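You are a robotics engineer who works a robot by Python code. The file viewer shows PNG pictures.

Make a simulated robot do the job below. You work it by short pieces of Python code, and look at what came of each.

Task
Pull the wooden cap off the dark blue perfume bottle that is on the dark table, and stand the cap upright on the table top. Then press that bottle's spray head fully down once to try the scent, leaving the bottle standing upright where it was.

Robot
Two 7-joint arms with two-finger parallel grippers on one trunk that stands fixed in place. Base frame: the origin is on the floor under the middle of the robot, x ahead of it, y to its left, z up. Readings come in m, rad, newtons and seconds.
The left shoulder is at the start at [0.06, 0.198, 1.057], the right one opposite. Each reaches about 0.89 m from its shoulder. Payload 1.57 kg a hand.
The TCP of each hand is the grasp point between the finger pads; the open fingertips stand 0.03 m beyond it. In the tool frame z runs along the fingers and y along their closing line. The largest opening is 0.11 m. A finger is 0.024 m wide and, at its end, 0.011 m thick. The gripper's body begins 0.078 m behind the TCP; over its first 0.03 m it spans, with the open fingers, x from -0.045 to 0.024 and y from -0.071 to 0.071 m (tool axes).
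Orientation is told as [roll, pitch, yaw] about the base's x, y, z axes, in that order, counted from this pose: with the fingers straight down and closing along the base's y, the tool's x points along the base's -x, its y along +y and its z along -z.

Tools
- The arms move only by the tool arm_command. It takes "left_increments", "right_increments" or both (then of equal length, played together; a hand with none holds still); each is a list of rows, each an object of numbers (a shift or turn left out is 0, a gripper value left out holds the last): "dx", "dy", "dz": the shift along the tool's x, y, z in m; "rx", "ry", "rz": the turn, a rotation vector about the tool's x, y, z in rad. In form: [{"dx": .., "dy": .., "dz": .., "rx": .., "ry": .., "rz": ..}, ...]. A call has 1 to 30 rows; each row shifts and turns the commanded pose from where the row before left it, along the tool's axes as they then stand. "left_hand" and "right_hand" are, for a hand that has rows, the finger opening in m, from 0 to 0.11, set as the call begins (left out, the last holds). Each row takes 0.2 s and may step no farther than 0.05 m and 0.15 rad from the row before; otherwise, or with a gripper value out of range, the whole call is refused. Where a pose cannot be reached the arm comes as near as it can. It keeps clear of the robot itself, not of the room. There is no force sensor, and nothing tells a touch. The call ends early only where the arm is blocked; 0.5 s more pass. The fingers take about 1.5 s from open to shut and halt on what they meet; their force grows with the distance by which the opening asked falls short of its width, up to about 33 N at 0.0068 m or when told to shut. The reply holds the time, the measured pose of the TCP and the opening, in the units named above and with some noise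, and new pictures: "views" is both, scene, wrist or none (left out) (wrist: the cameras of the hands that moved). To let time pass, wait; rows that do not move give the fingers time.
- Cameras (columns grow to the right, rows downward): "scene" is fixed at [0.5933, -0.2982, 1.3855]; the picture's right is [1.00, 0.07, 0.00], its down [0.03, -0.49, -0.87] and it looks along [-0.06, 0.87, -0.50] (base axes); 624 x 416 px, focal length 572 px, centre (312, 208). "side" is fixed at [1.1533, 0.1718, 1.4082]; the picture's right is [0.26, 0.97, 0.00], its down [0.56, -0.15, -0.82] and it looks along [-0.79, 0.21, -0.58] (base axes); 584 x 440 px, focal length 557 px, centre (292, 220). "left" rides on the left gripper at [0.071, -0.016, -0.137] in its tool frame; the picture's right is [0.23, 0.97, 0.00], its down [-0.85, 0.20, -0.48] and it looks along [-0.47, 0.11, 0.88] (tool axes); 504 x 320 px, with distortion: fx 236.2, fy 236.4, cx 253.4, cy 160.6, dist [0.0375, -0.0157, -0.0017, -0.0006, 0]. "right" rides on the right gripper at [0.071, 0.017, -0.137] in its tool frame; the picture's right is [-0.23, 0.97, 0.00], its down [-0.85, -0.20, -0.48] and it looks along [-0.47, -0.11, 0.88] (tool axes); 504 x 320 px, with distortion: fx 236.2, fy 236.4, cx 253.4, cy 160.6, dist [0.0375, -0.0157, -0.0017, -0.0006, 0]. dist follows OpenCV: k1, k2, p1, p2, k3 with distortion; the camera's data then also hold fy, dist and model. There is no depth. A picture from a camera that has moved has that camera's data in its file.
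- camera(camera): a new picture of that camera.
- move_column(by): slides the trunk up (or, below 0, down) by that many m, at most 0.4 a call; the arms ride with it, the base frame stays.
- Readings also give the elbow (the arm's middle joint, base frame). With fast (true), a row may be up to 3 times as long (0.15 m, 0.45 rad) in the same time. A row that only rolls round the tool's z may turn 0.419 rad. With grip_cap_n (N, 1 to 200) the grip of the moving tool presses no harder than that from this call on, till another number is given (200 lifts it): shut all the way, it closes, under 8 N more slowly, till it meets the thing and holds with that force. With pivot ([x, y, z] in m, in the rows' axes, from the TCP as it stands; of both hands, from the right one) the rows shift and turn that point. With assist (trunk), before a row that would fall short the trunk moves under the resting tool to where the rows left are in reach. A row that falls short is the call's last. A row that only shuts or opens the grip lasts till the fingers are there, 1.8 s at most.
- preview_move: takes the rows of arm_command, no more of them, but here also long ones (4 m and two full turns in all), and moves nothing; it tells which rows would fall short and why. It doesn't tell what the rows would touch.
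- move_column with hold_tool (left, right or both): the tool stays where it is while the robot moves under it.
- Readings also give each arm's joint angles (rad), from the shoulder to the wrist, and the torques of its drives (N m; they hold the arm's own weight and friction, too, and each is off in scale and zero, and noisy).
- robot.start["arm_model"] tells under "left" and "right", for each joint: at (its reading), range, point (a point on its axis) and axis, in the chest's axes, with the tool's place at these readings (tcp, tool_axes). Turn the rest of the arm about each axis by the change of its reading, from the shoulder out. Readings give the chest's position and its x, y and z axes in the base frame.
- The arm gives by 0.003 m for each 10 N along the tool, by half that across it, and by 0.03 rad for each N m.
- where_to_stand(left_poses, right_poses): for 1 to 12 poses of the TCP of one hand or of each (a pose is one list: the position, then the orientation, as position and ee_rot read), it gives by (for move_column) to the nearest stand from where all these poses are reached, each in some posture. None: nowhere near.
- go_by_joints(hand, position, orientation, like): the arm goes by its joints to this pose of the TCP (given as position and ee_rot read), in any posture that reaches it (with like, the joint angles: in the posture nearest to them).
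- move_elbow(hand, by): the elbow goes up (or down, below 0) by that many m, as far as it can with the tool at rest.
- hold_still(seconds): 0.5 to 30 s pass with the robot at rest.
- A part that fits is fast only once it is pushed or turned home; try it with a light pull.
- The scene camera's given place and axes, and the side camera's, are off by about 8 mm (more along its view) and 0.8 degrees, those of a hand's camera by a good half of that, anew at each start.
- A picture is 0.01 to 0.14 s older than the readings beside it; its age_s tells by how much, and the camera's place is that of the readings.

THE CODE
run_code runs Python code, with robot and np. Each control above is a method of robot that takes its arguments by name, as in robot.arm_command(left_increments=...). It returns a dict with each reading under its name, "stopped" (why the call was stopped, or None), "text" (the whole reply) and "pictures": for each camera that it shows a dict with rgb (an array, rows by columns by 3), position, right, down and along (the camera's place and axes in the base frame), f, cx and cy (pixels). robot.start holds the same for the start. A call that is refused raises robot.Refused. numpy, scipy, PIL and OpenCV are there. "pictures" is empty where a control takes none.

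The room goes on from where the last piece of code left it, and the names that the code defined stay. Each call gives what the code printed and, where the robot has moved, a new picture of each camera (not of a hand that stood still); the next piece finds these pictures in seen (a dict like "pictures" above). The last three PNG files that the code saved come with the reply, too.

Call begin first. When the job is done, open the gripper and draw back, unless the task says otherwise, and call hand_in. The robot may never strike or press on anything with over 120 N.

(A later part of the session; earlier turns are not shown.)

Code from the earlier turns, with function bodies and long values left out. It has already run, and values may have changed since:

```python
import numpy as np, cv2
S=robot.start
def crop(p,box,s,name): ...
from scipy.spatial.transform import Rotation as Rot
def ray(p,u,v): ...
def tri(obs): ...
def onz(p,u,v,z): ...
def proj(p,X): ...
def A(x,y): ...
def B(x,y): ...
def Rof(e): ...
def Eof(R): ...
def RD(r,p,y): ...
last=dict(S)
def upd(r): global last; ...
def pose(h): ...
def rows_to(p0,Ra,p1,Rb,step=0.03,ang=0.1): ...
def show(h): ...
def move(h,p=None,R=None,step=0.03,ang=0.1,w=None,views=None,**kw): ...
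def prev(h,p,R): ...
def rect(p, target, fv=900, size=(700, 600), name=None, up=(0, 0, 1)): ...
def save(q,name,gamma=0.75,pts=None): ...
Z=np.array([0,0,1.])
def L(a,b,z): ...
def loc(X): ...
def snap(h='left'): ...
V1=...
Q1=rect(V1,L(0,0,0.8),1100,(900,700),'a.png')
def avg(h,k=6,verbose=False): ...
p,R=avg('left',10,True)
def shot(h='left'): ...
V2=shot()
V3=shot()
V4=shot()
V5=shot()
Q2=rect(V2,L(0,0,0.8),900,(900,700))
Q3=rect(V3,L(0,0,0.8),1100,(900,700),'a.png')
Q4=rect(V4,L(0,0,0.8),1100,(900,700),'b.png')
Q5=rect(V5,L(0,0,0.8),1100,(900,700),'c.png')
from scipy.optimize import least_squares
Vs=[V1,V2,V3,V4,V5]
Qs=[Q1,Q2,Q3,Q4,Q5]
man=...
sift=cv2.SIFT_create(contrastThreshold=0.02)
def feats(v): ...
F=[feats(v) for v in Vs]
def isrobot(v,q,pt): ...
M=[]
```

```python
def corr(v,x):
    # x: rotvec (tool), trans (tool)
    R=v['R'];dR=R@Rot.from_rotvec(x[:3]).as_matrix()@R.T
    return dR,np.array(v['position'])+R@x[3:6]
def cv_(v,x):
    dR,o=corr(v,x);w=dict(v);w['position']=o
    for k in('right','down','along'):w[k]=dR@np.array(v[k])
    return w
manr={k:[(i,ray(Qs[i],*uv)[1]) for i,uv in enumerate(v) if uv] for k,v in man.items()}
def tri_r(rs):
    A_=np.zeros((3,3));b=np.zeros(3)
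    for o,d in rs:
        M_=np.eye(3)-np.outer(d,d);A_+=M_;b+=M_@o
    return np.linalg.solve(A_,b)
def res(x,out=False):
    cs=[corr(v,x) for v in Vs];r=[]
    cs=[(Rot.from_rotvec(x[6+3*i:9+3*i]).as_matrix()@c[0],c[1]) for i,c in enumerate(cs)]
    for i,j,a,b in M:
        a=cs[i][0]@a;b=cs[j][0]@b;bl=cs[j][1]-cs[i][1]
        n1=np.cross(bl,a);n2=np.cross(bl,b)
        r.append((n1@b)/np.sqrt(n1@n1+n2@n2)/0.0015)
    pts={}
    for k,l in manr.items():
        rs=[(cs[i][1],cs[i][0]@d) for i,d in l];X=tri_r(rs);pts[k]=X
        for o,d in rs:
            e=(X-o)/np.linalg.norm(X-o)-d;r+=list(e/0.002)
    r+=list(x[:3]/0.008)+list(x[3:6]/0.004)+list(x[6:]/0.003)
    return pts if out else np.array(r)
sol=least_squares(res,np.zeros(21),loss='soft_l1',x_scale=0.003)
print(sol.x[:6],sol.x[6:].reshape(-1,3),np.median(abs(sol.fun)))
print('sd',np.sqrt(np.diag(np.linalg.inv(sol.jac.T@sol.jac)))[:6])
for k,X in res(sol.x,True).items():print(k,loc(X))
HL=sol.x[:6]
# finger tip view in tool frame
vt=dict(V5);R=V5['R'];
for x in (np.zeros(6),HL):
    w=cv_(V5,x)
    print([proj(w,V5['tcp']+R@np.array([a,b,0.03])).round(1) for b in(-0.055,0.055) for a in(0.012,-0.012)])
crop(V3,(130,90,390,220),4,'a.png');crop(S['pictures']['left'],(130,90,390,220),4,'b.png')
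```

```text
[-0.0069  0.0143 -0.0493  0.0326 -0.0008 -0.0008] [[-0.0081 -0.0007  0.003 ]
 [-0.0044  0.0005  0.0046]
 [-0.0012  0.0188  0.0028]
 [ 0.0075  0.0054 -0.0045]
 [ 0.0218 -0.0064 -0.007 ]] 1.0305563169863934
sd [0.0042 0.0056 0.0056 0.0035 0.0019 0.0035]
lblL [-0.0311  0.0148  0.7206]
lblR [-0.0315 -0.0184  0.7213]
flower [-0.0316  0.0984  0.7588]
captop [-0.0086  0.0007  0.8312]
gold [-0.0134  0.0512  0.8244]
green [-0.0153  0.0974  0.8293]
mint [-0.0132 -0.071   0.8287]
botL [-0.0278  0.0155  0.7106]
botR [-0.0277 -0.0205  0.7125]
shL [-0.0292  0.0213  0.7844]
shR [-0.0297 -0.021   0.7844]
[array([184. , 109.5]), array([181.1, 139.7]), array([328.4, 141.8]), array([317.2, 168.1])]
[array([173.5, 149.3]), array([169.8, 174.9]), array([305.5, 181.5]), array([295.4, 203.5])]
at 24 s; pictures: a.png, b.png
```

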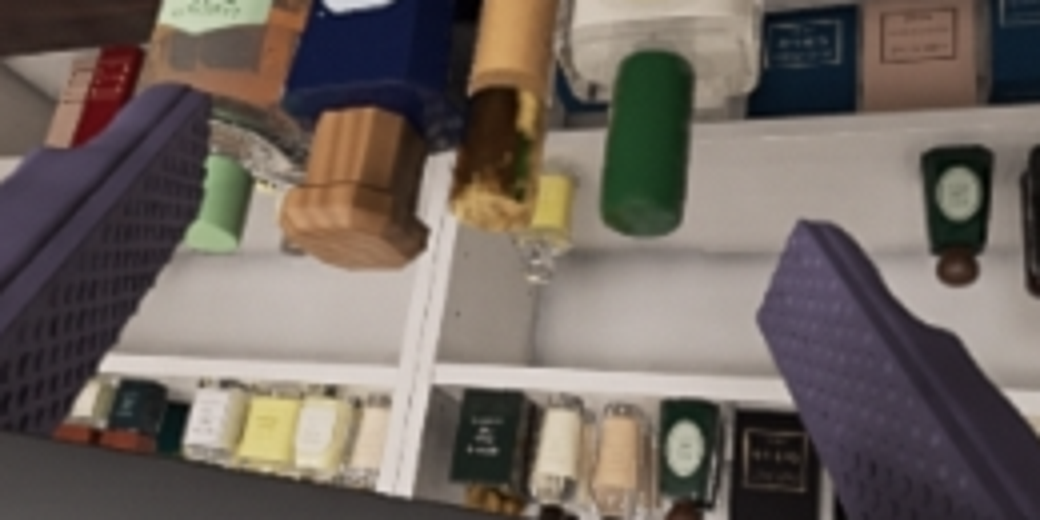

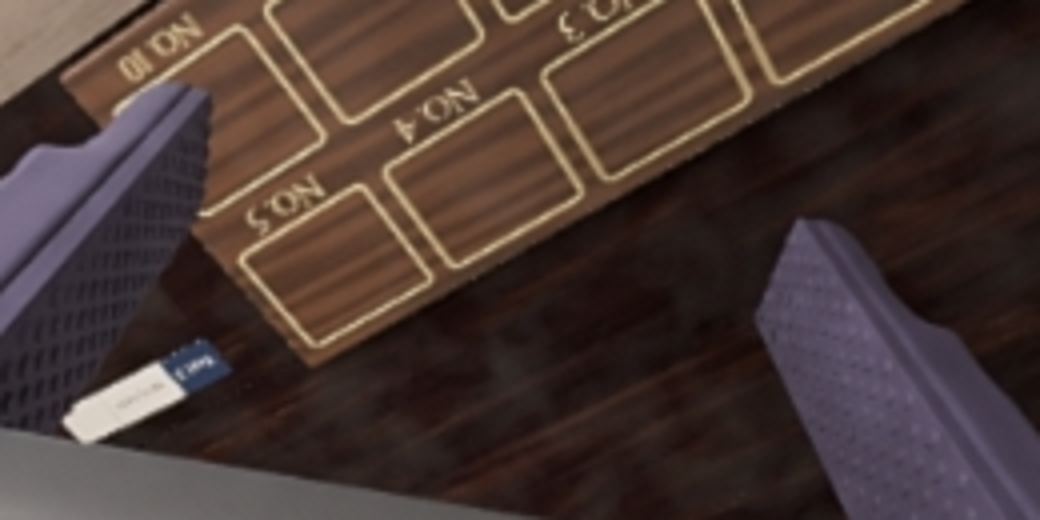

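```python
tipL=[((0.0,-0.055,0.03),(182.0,126.5)),((0.0,0.055,0.03),(325.0,157.3))]
def res2(x,out=False):
    if out:return res(x,True)
    r=res(x);nM=len(M);f=r[:nM]
    f=np.sign(f)*np.sqrt(np.log1p(f*f))
    w=cv_(V5,x[:6])
    tp=np.concatenate([(proj(w,V5['tcp']+V5['R']@np.array(a))-b)/1.0 for a,b in tipL])
    return np.concatenate([f,r[nM:],tp])
sol=least_squares(res2,np.zeros(21),x_scale=0.003)
print(sol.x[:6],sol.x[6:].reshape(-1,3),np.median(abs(sol.fun[:len(M)])),sol.fun[-4:],np.abs(sol.fun[len(M):-25]).max())
print('sd',np.sqrt(np.diag(np.linalg.inv(sol.jac.T@sol.jac)))[:6])
for k,X in res(sol.x,True).items():print(k,loc(X))
HL=sol.x[:6]
for v in Vs:print(v['R'].T@(v['position']-v['tcp']),v['R'].T@v['along'],v['age_s'])
```

```text
[-0.0126  0.0051 -0.0013 -0.001  -0.003   0.0032] [[ 0.0005  0.0001  0.0016]
 [ 0.0024 -0.0022 -0.0008]
 [-0.0028  0.0018  0.0012]
 [-0.0013  0.0025 -0.0029]
 [ 0.0009  0.0021  0.0019]] 0.7069612160323485 [ 0.2852  0.4566 -0.4951 -0.3145] 1.6486901956236366
sd [0.003  0.0026 0.003  0.0007 0.0009 0.0013]
lblL [-0.026   0.0081  0.7667]
lblR [-0.0276 -0.0215  0.7667]
flower [-0.0228  0.082   0.8017]
captop [-0.0064 -0.0086  0.8647]
gold [-0.0083  0.037   0.8594]
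green [-0.008   0.0789  0.8648]
mint [-0.0065 -0.0699  0.8576]
botL [-0.0239  0.0083  0.7585]
botR [-0.0238 -0.023   0.7575]
shL [-0.0238  0.0119  0.8231]
shR [-0.0261 -0.0257  0.8225]
[ 0.0719 -0.0175 -0.1372] [-0.4672  0.1092  0.8774] 0.034
[ 0.0729 -0.016  -0.1364] [-0.4649  0.108   0.8788] 0.024
[ 0.0725 -0.0174 -0.1375] [-0.4665  0.1076  0.8779] 0.038
[ 0.0715 -0.017  -0.1362] [-0.4676  0.108   0.8772] 0.022
[ 0.071  -0.0183 -0.1365] [-0.4646  0.1113  0.8785] 0.035
at 24 s; pictures: none, as the robot has not moved
```

```python
def goto(h,p,R,tol=0.0008,it=2,**kw):
    r=move(h,p,R,**kw)
    for i in range(it):
        if r['stopped']:break
        upd(robot.hold_still(seconds=0.5))
        p0,Ra=pose(h)
        if np.linalg.norm(p0-p)<tol and np.linalg.norm(Rot.from_matrix(Ra.T@R).as_rotvec())<0.006:break
        r=move(h,p,R)
    return r
def shl(h='left'):
    p,R=pose(h);print(h,'loc',loc(p),'rot',np.degrees(Eof(R)).round(1),'w',last[h+'_grip_width'],'tau',last[h+'_joint torques'],'stop',last['stopped'])
H=L(-0.007,-0.0086,0.857);RG=RD(0,-42,51)
goto('left',H-0.075*RG[:,2],RG,w=0.046);shl()
V6=shot();w6=cv_(V6,HL)
Q6=rect(w6,H,900,(900,700))
pts=[H+0.008*Z,L(-0.0083,0.037,0.8594)]+[V6['tcp']+V6['R']@np.array([a,b,0.03]) for a in(-0.012,0.012) for b in(-0.034,-0.023,0.023,0.034)]
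save(Q6,'a.png',pts=pts)
s=snap('side');crop(s,(380,240,560,440),5,'b.png')
```

```text
left loc [-0.0567 -0.0065  0.9127] rot [ -0.1 -42.1  50.9] w 0.0464 tau [-7.95, -13.38, 5.07, -8.29, -0.72, -0.1, 0.01] stop None
at 27 s; pictures: scene, left, side, a.png, b.png
```

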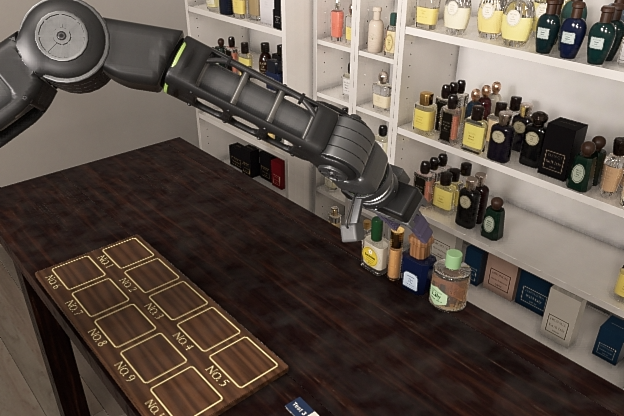

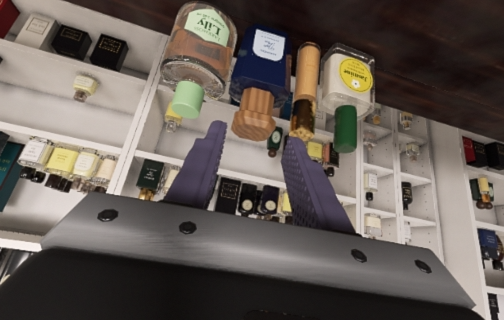

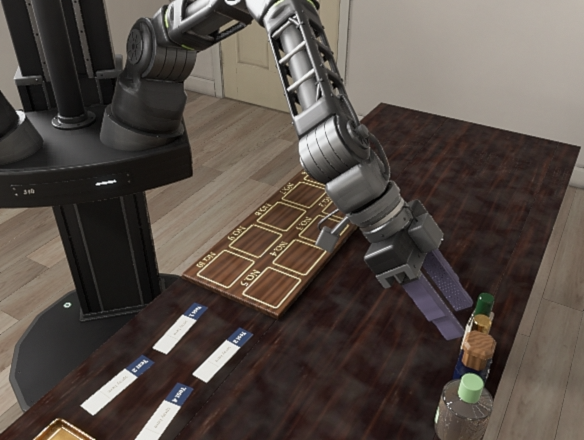

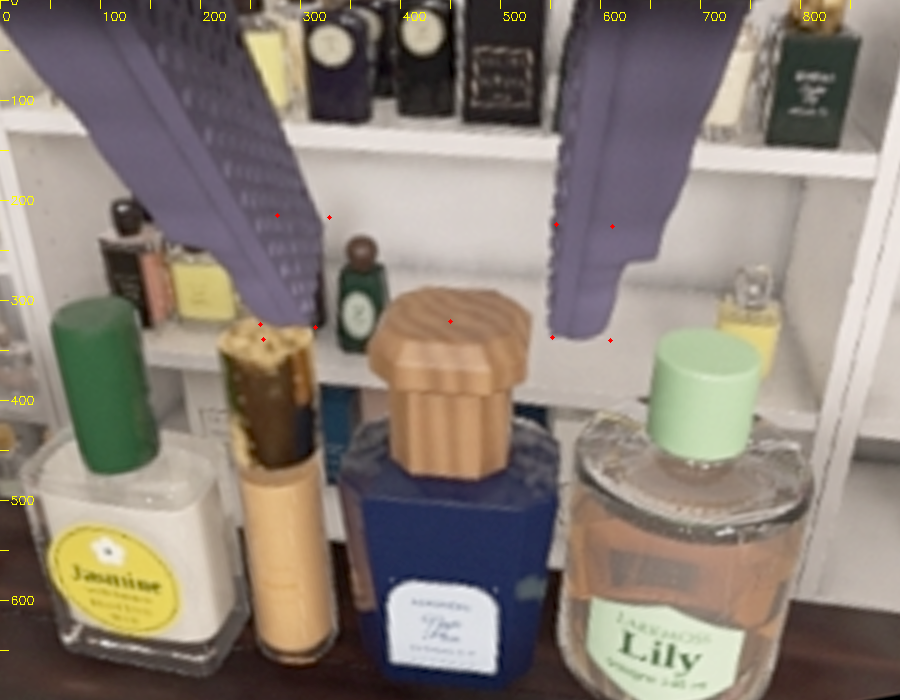

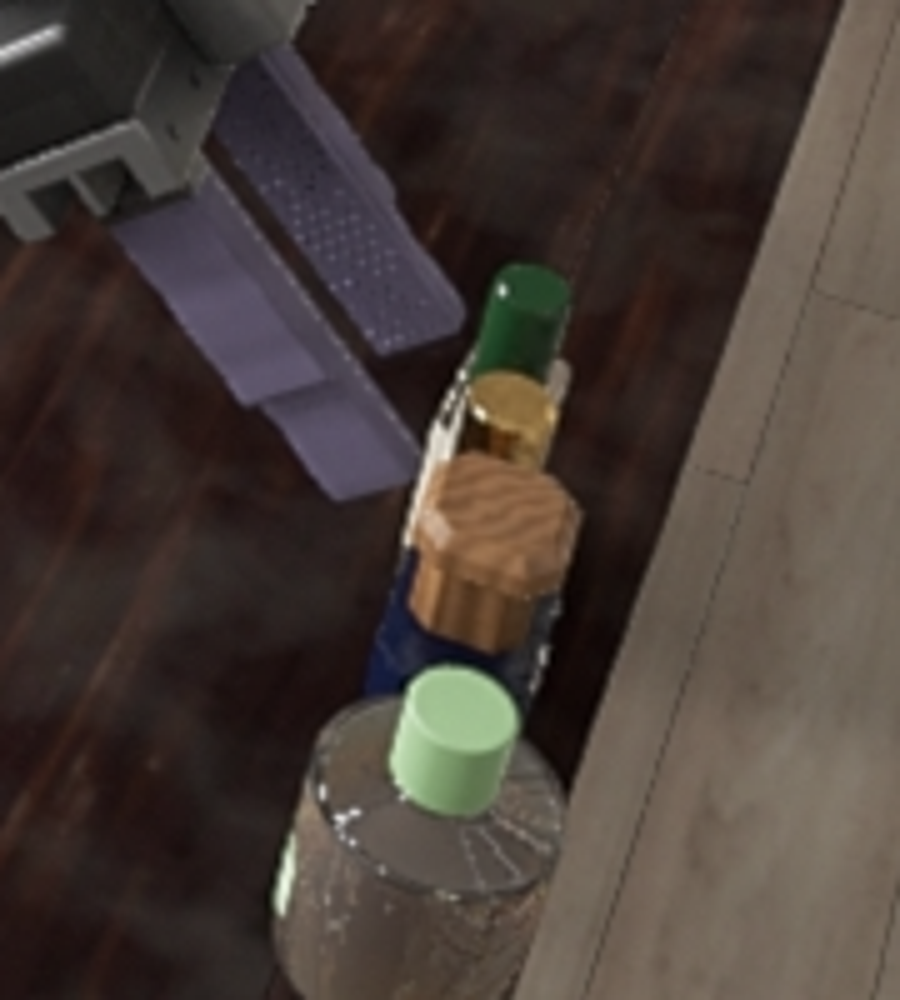

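```python
RG=RD(0,-37,6)
p,R=pose('left')
move('left',p+0.02*Z,R)
prev('left',H-0.02*RG[:,2],RG)
goto('left',H-0.085*RG[:,2],RG,w=0.055);shl();show('left')
def look(target,name='a.png',pts=(),fv=900,h='left',x=None):
    v=shot(h);w=cv_(v,HL if x is None else x);q=rect(w,target,fv,(900,700));g=last[h+'_grip_width']/2
    pp=list(pts)+[v['tcp']+v['R']@np.array([a,b,0.03]) for a in(-0.012,0.012) for b in(-g,g)]
    save(q,name,pts=pp);return v,q
V7,Q7=look(H,pts=[H+0.008*Z,L(-0.0083,0.037,0.8594)])
s=snap('side');crop(s,(380,240,560,440),5,'b.png')
```

```text
every row is in reach
left loc [-0.0407  0.0295  0.9237] rot [ -0.4 -36.6   6.3] w 0.0551 tau [-6.48, -14.11, 8.17, -6.14, -0.08, -1.14, 0.08] stop None
left t 32.3 pos [0.6781 0.5289 0.9237] rot [ -0.4 -36.6   6.3] w 0.0551 stopped None
   q [0.974, 0.77, 0.787, 1.197, -0.824, 0.667, -0.08] tau [-6.48, -14.11, 8.17, -6.14, -0.08, -1.14, 0.08] elbow [0.2109, 0.4392, 1.1878] chest z 1.0572
at 33 s; pictures: scene, left, side, a.png, b.png
```

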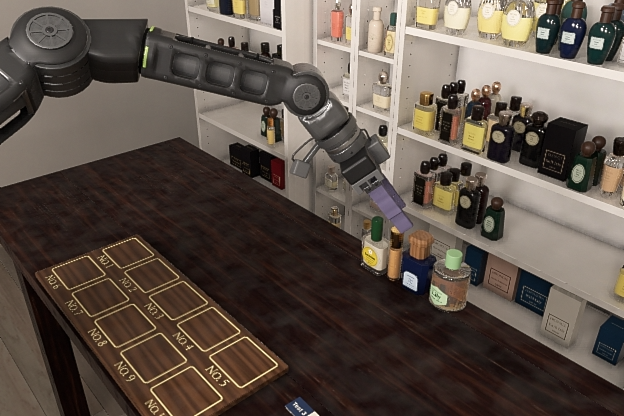

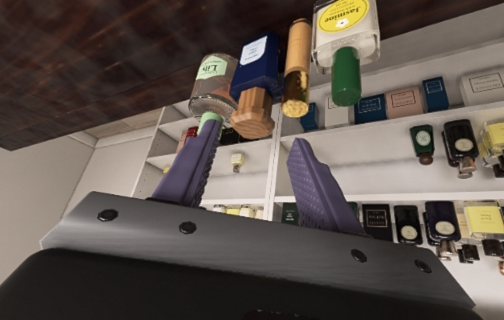

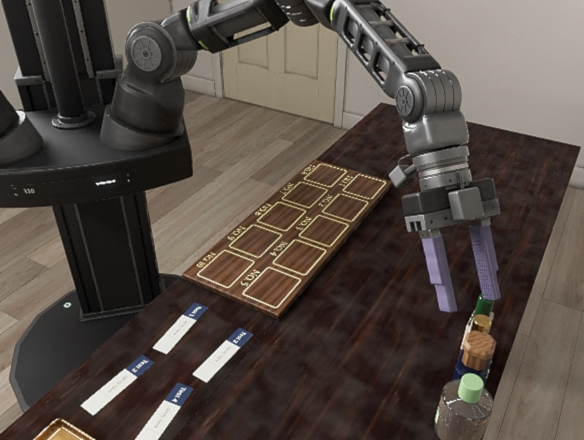

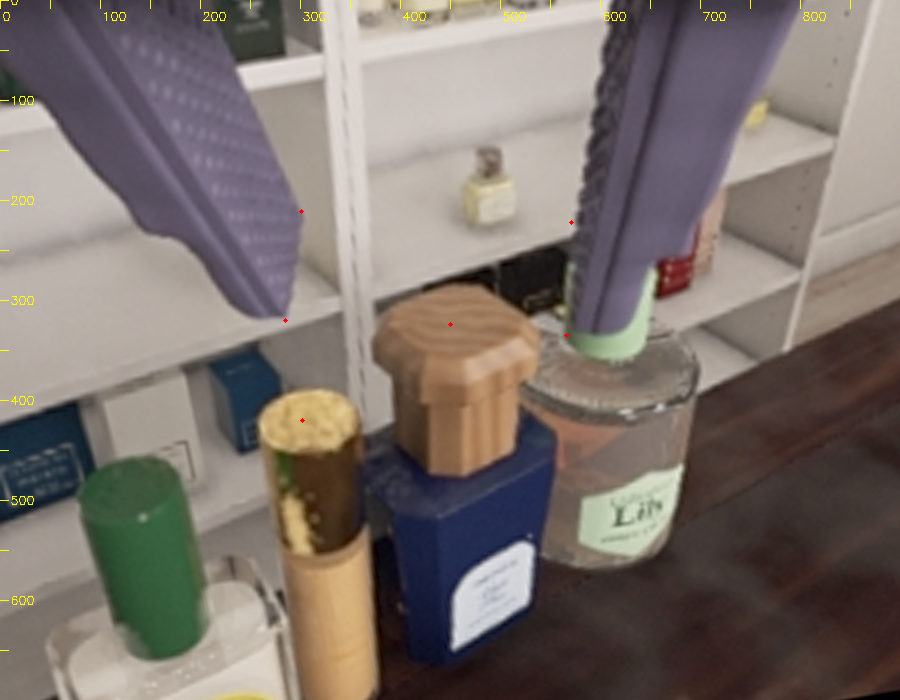

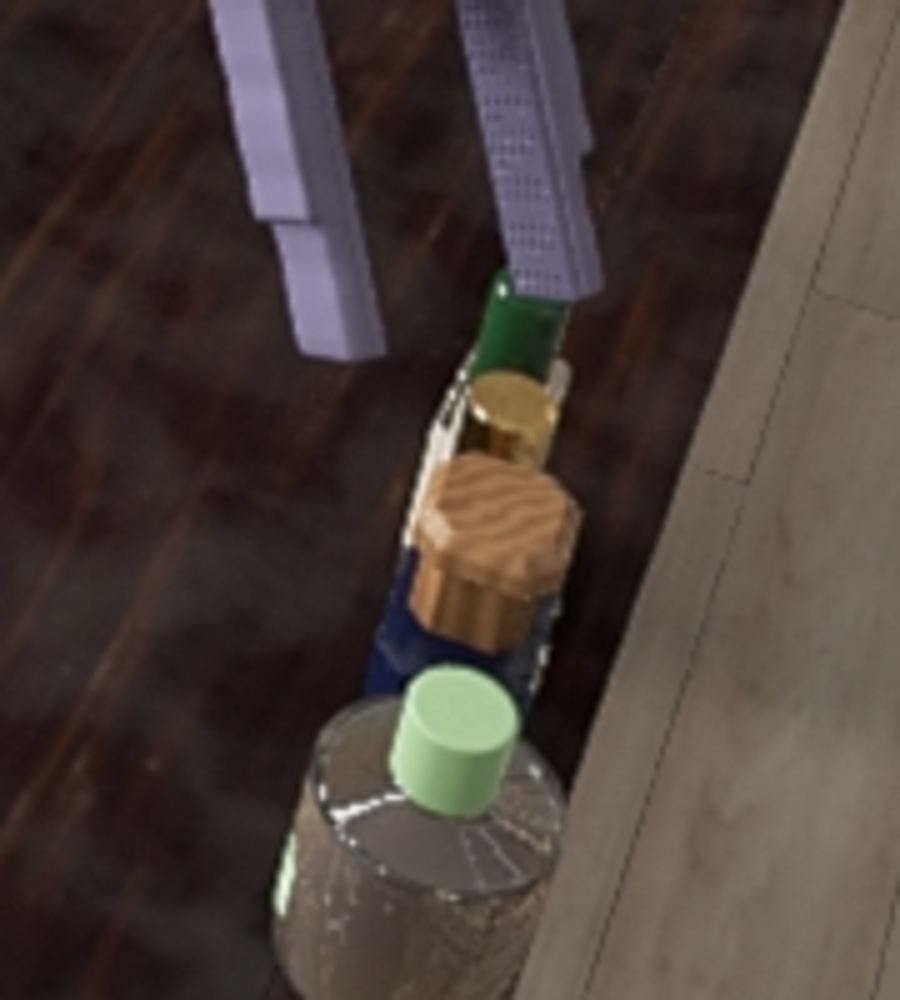

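```python
H2=H-0.001*RG[:,1]
goto('left',H2-0.045*RG[:,2],RG,step=0.01);shl()
V8,Q8=look(H,pts=[H+0.008*Z,L(-0.0083,0.037,0.8594)])
s=snap('side');crop(s,(380,240,560,440),5,'b.png')
s=snap('scene');crop(s,(340,170,500,330),6,'c.png')
```

```text
left loc [-0.0268  0.0118  0.8929] rot [ -0.1 -36.8   6.1] w 0.0551 tau [-6.93, -14.38, 7.86, -6.58, 0.06, -0.98, 0.02] stop None
at 37 s; pictures: scene, left, side, a.png, b.png, c.png
```

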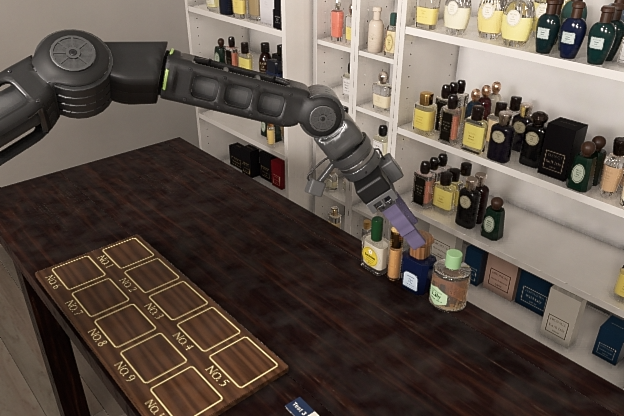

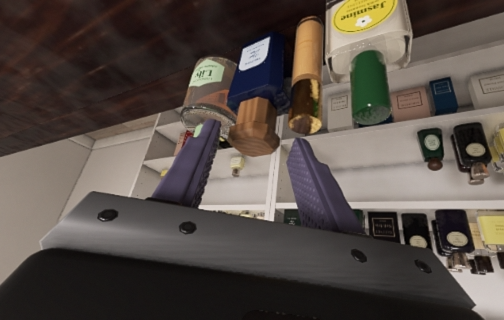

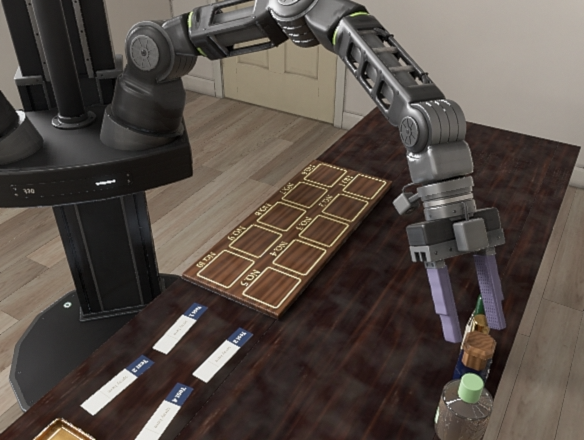

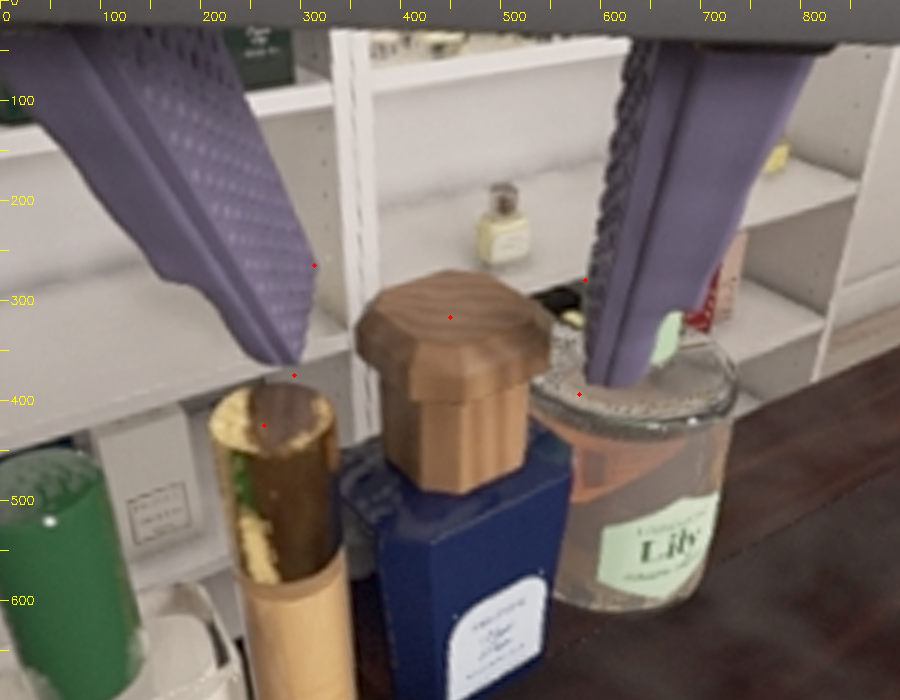

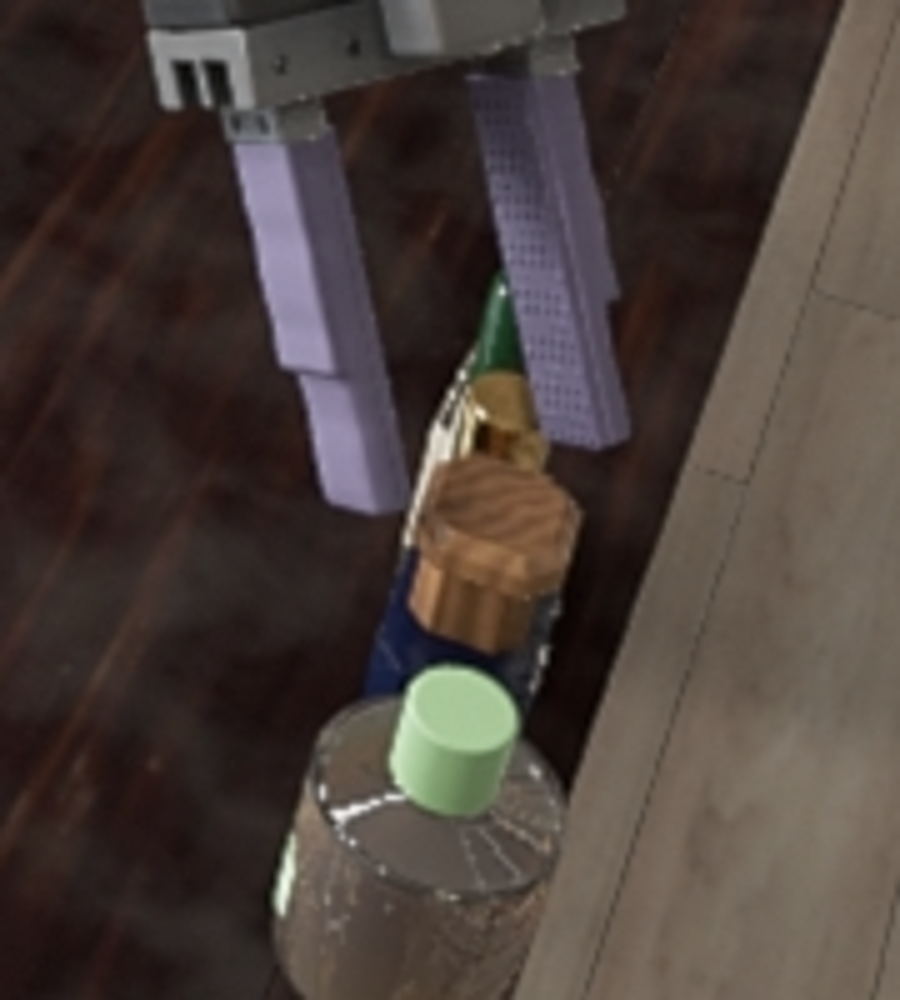

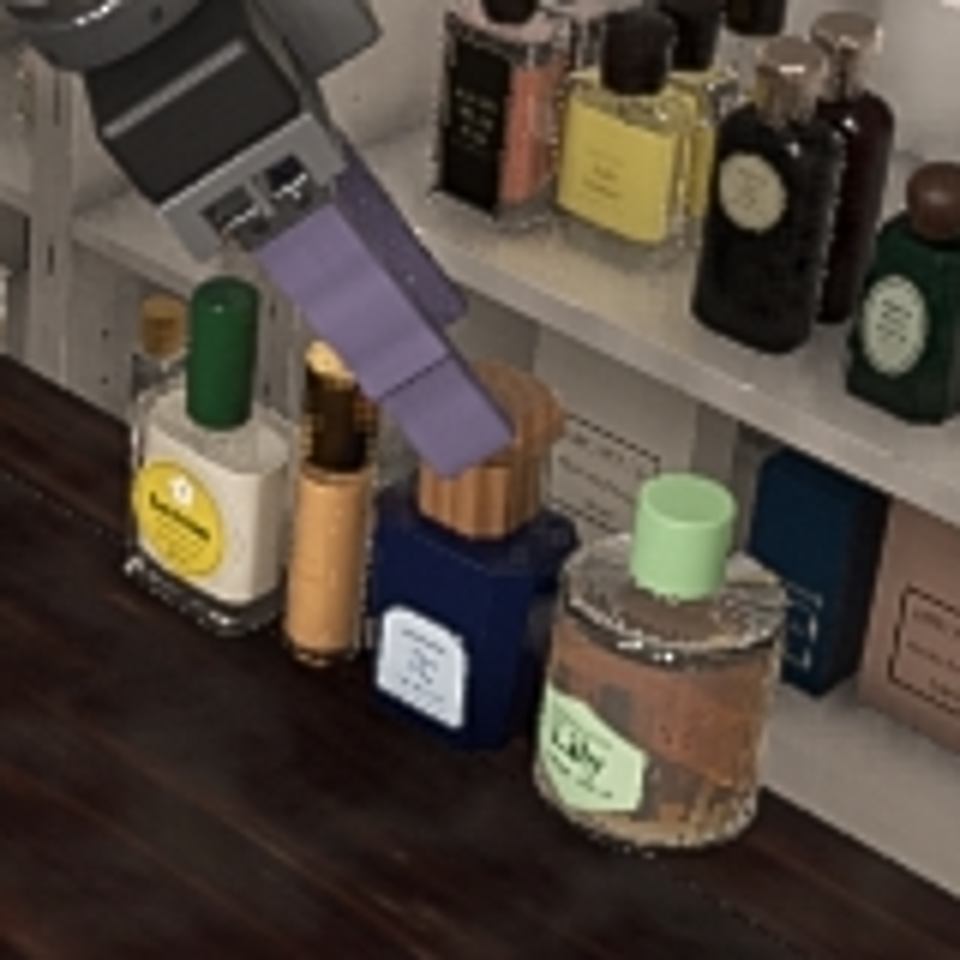

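```python
RG=RD(0,-37,4)
H2=H-0.0015*RG[:,1]
goto('left',H2-0.019*RG[:,2],RG,step=0.006);shl()
V9,Q9=look(H,pts=[H+0.008*Z,L(-0.0083,0.037,0.8594)])
s=snap('side');crop(s,(380,240,560,440),5,'b.png')
s=snap('scene');crop(s,(340,170,500,330),6,'c.png')
```

```text
left loc [-0.0175 -0.0006  0.8711] rot [ -0.  -37.1   4.1] w 0.0551 tau [-7.56, -15.06, 8.03, -5.67, 0.05, -1.11, 0.08] stop None
at 41 s; pictures: scene, left, side, a.png, b.png, c.png
```

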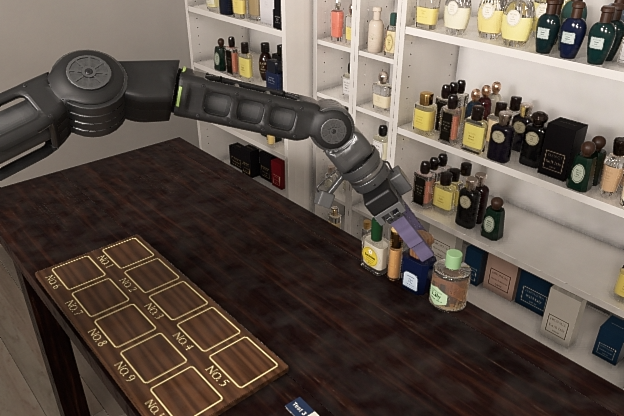

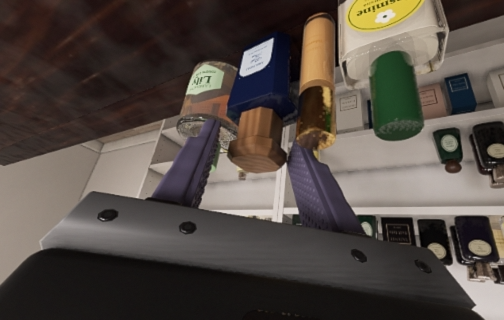

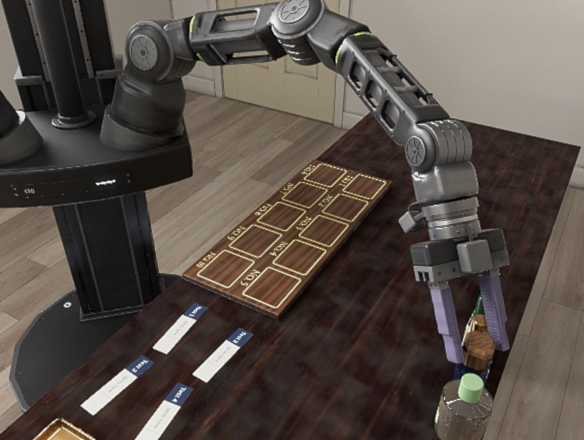

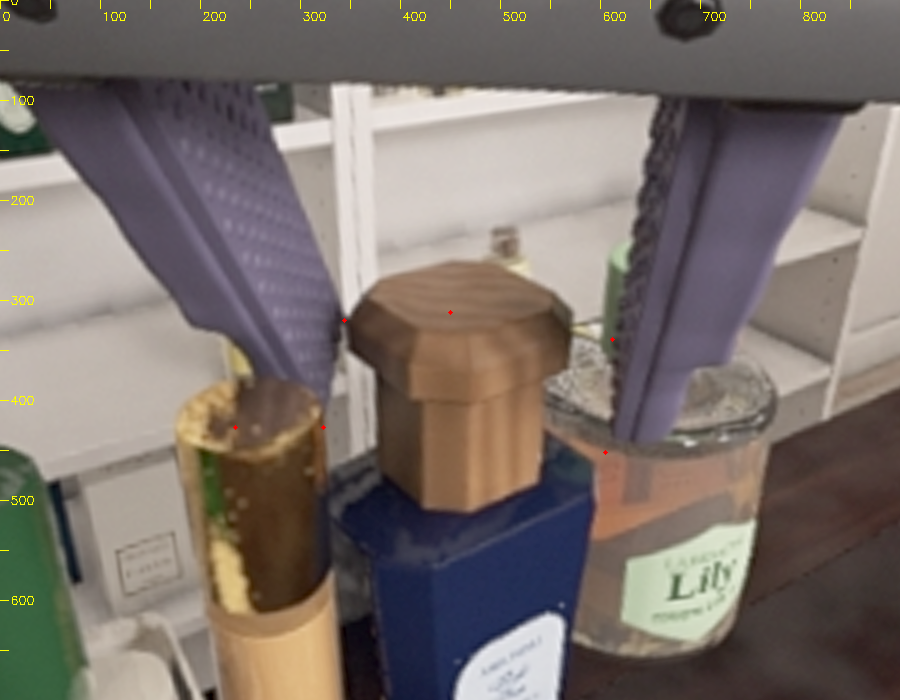

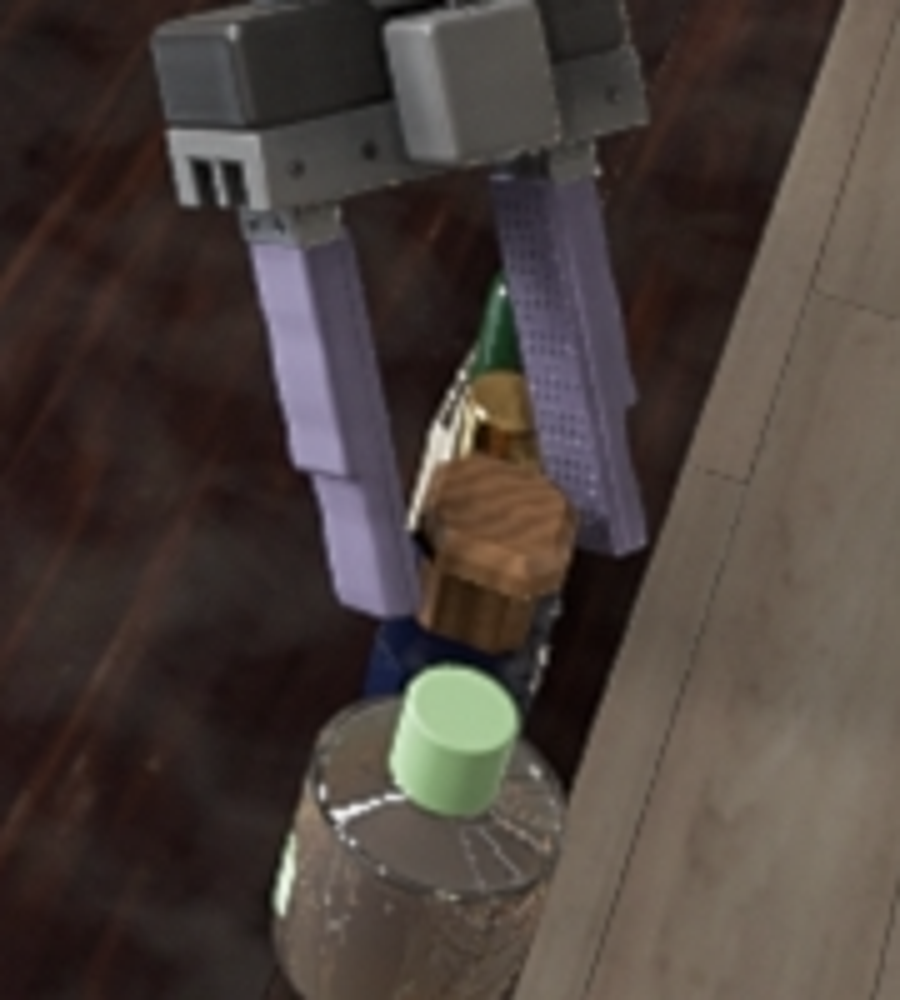

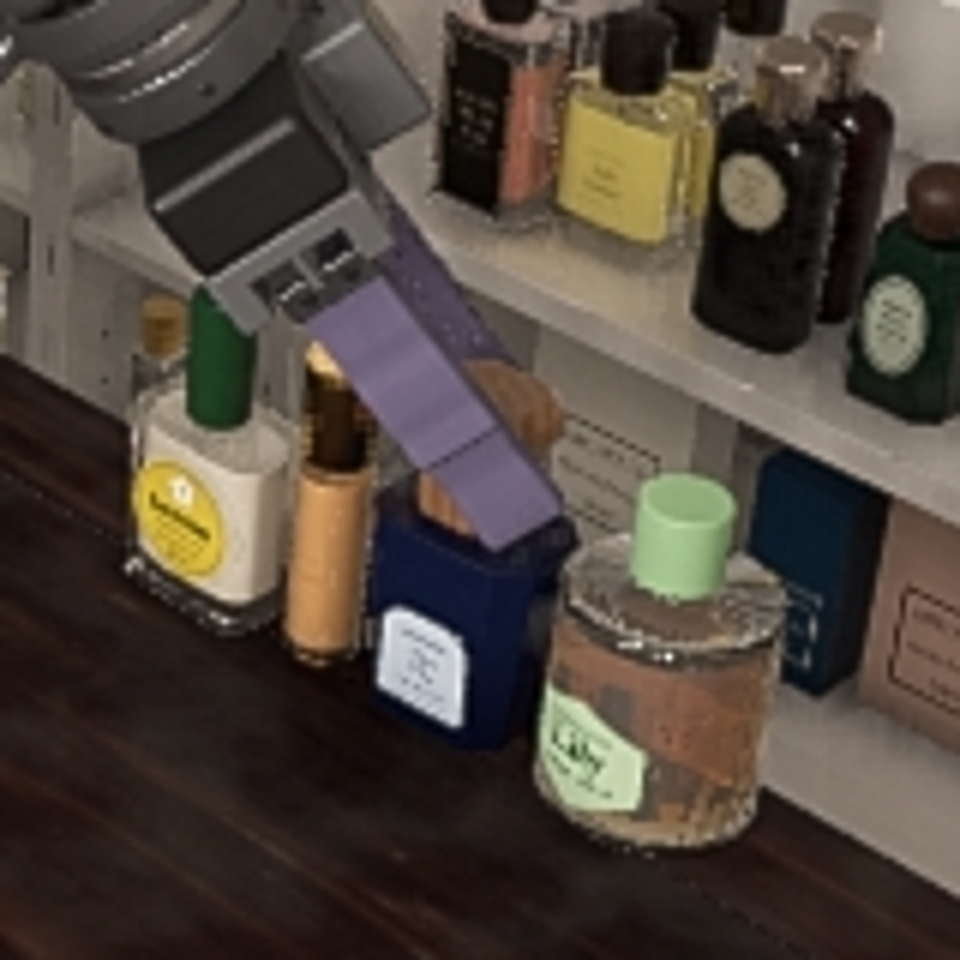

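```python
def rel(h,d,n_=1,**kw):
    p,R=pose(h);dd=R.T@np.array(d,float)/n_
    return upd(robot.arm_command(**{h+'_increments':[dict(dx=float(dd[0]),dy=float(dd[1]),dz=float(dd[2]))]*n_},**kw))
def grip(h,w,cap=None,k=1):
    a={h+'_increments':[{}]*k,h+'_hand':w}
    if cap:a['grip_cap_n']=cap
    r=upd(robot.arm_command(**a));upd(robot.hold_still(seconds=0.5));return r
rel('left',0.0012*RG[:,1]);shl()
grip('left',0.0,6,k=8);shl()
grip('left',0.0,30,k=4);shl()
V10,Q10=look(H,'a.png');PG0,RG0=pose('left')
sc0=snap('scene')
rel('left',[0,0,0.006],4);shl()
V11,Q11=look(H,'b.png');shl()
s=snap('scene');crop(s,(340,170,500,330),6,'c.png')
```

```text
left loc [-0.0166 -0.0013  0.8717] rot [ -0.  -37.1   4.1] w 0.0551 tau [-7.12, -14.6, 8.41, -6.11, 0.17, -1.08, 0.02] stop None
left loc [-0.0171 -0.0014  0.8717] rot [  0.1 -37.1   4.1] w 0.0368 tau [-6.75, -14.02, 7.31, -5.33, 0.0, -0.68, -0.01] stop None
left loc [-0.0167 -0.001   0.8716] rot [ -0.3 -37.1   4.2] w 0.0359 tau [-6.28, -14.41, 7.15, -5.86, -0.13, -0.77, 0.01] stop None
left loc [-0.0152 -0.0006  0.8773] rot [ -0.2 -37.1   4.2] w 0.0359 tau [-8.35, -15.44, 9.2, -6.86, 0.22, -1.43, 0.02] stop None
left loc [-0.0153 -0.0007  0.877 ] rot [ -0.2 -37.1   4.2] w 0.0359 tau [-7.84, -15.86, 9.05, -6.56, 0.15, -1.52, 0.04] stop None
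at 49 s; pictures: scene, left, side, a.png, b.png, c.png
```

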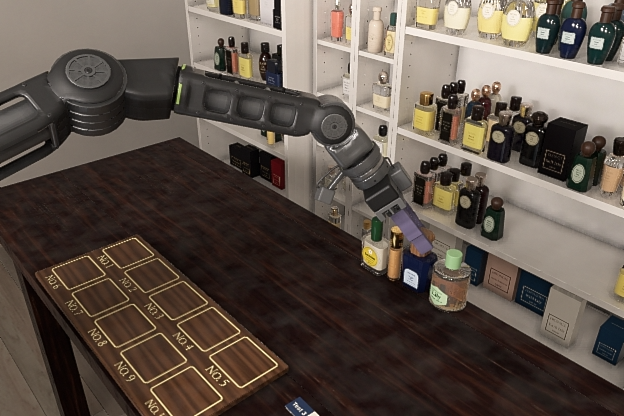

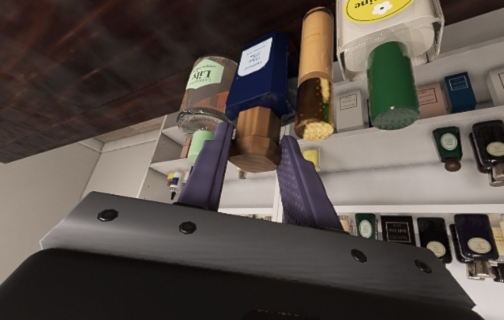

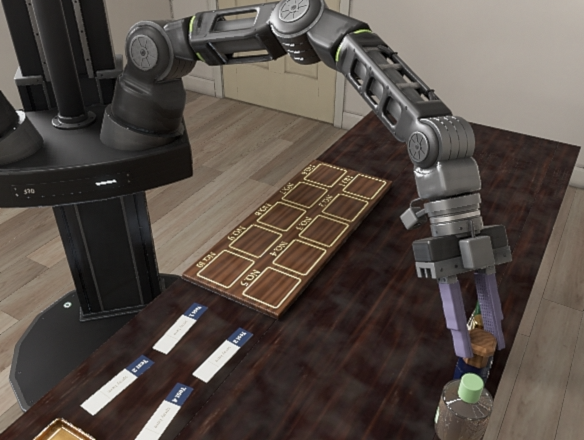

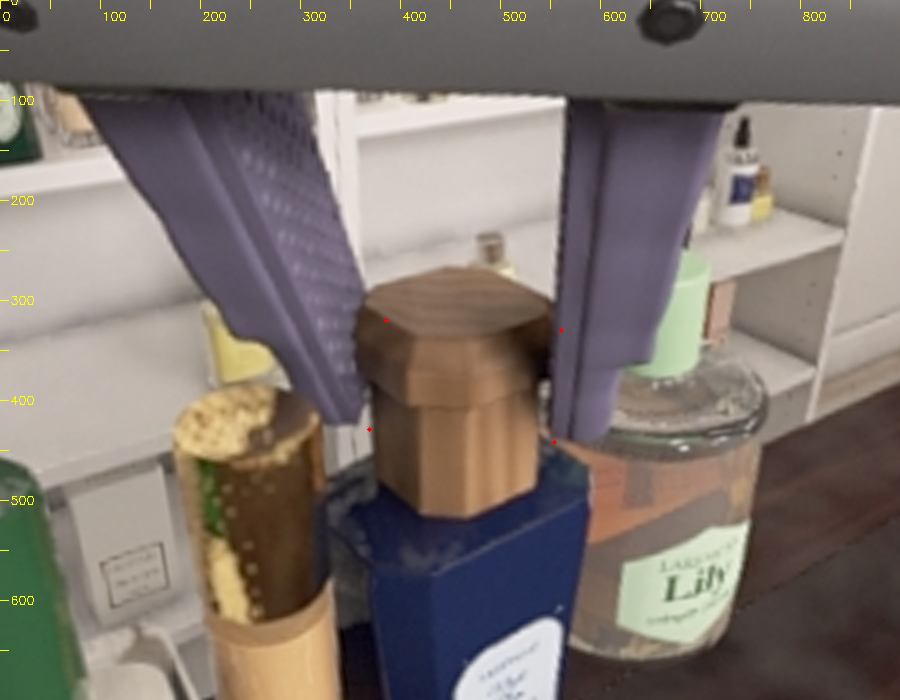

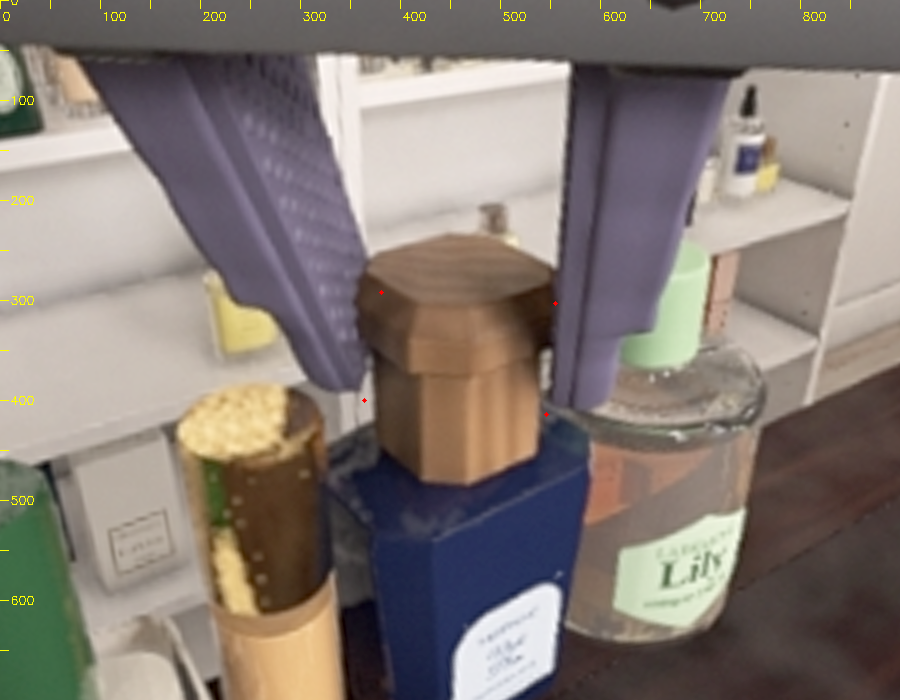

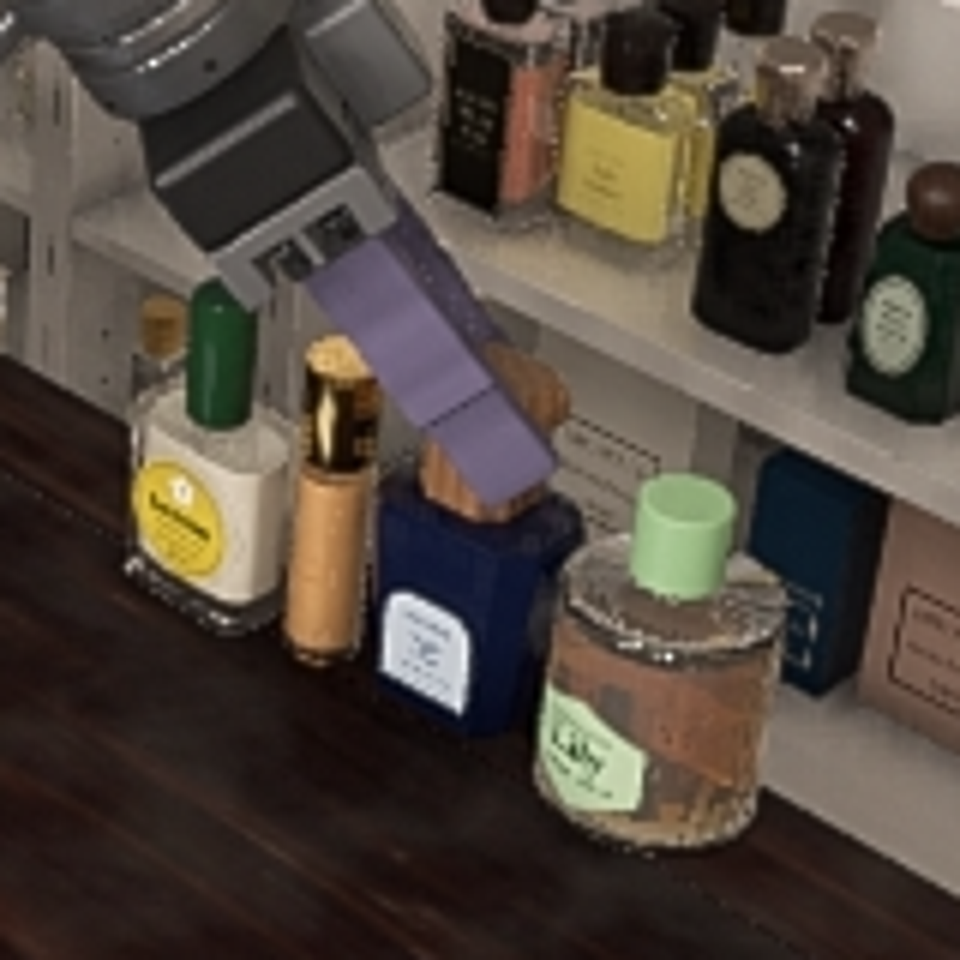

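```python
W=np.array([0.66,0.31,0])
print(robot.where_to_stand(right_poses=[[0.66,0.31,0.79,0,np.radians(-58),np.radians(47)],[0.60,0.25,0.85,0,np.radians(-58),np.radians(47)]],left_poses=[[0.655,0.315,0.875,0,np.radians(-20),np.radians(-43)],[0.655,0.315,0.93,0,np.radians(-20),np.radians(-43)]])['text'])
nb=np.array([np.cos(np.radians(50)),np.sin(np.radians(50)),0])
rel('left',-0.025*nb,8);shl()
V12,Q12=look(H-0.025*nb-0.03*Z,'a.png',fv=800)
rel('left',-0.04*nb,8);shl()
V13,Q13=look(H-0.065*nb-0.03*Z,'b.png',fv=800)
s=snap('scene');crop(s,(340,200,500,340),6,'c.png')
```

```text
by: 0.0
left loc [-0.0389  0.0009  0.8776] rot [ -0.1 -37.    4.2] w 0.0359 tau [-7.28, -15.22, 10.01, -7.03, 0.12, -1.44, -0.02] stop None
left loc [-0.0801  0.0038  0.8774] rot [ -0.1 -37.    4.3] w 0.0359 tau [-7.23, -14.17, 9.55, -6.61, -0.09, -1.66, 0.11] stop None
at 54 s; pictures: scene, left, side, a.png, b.png, c.png
```

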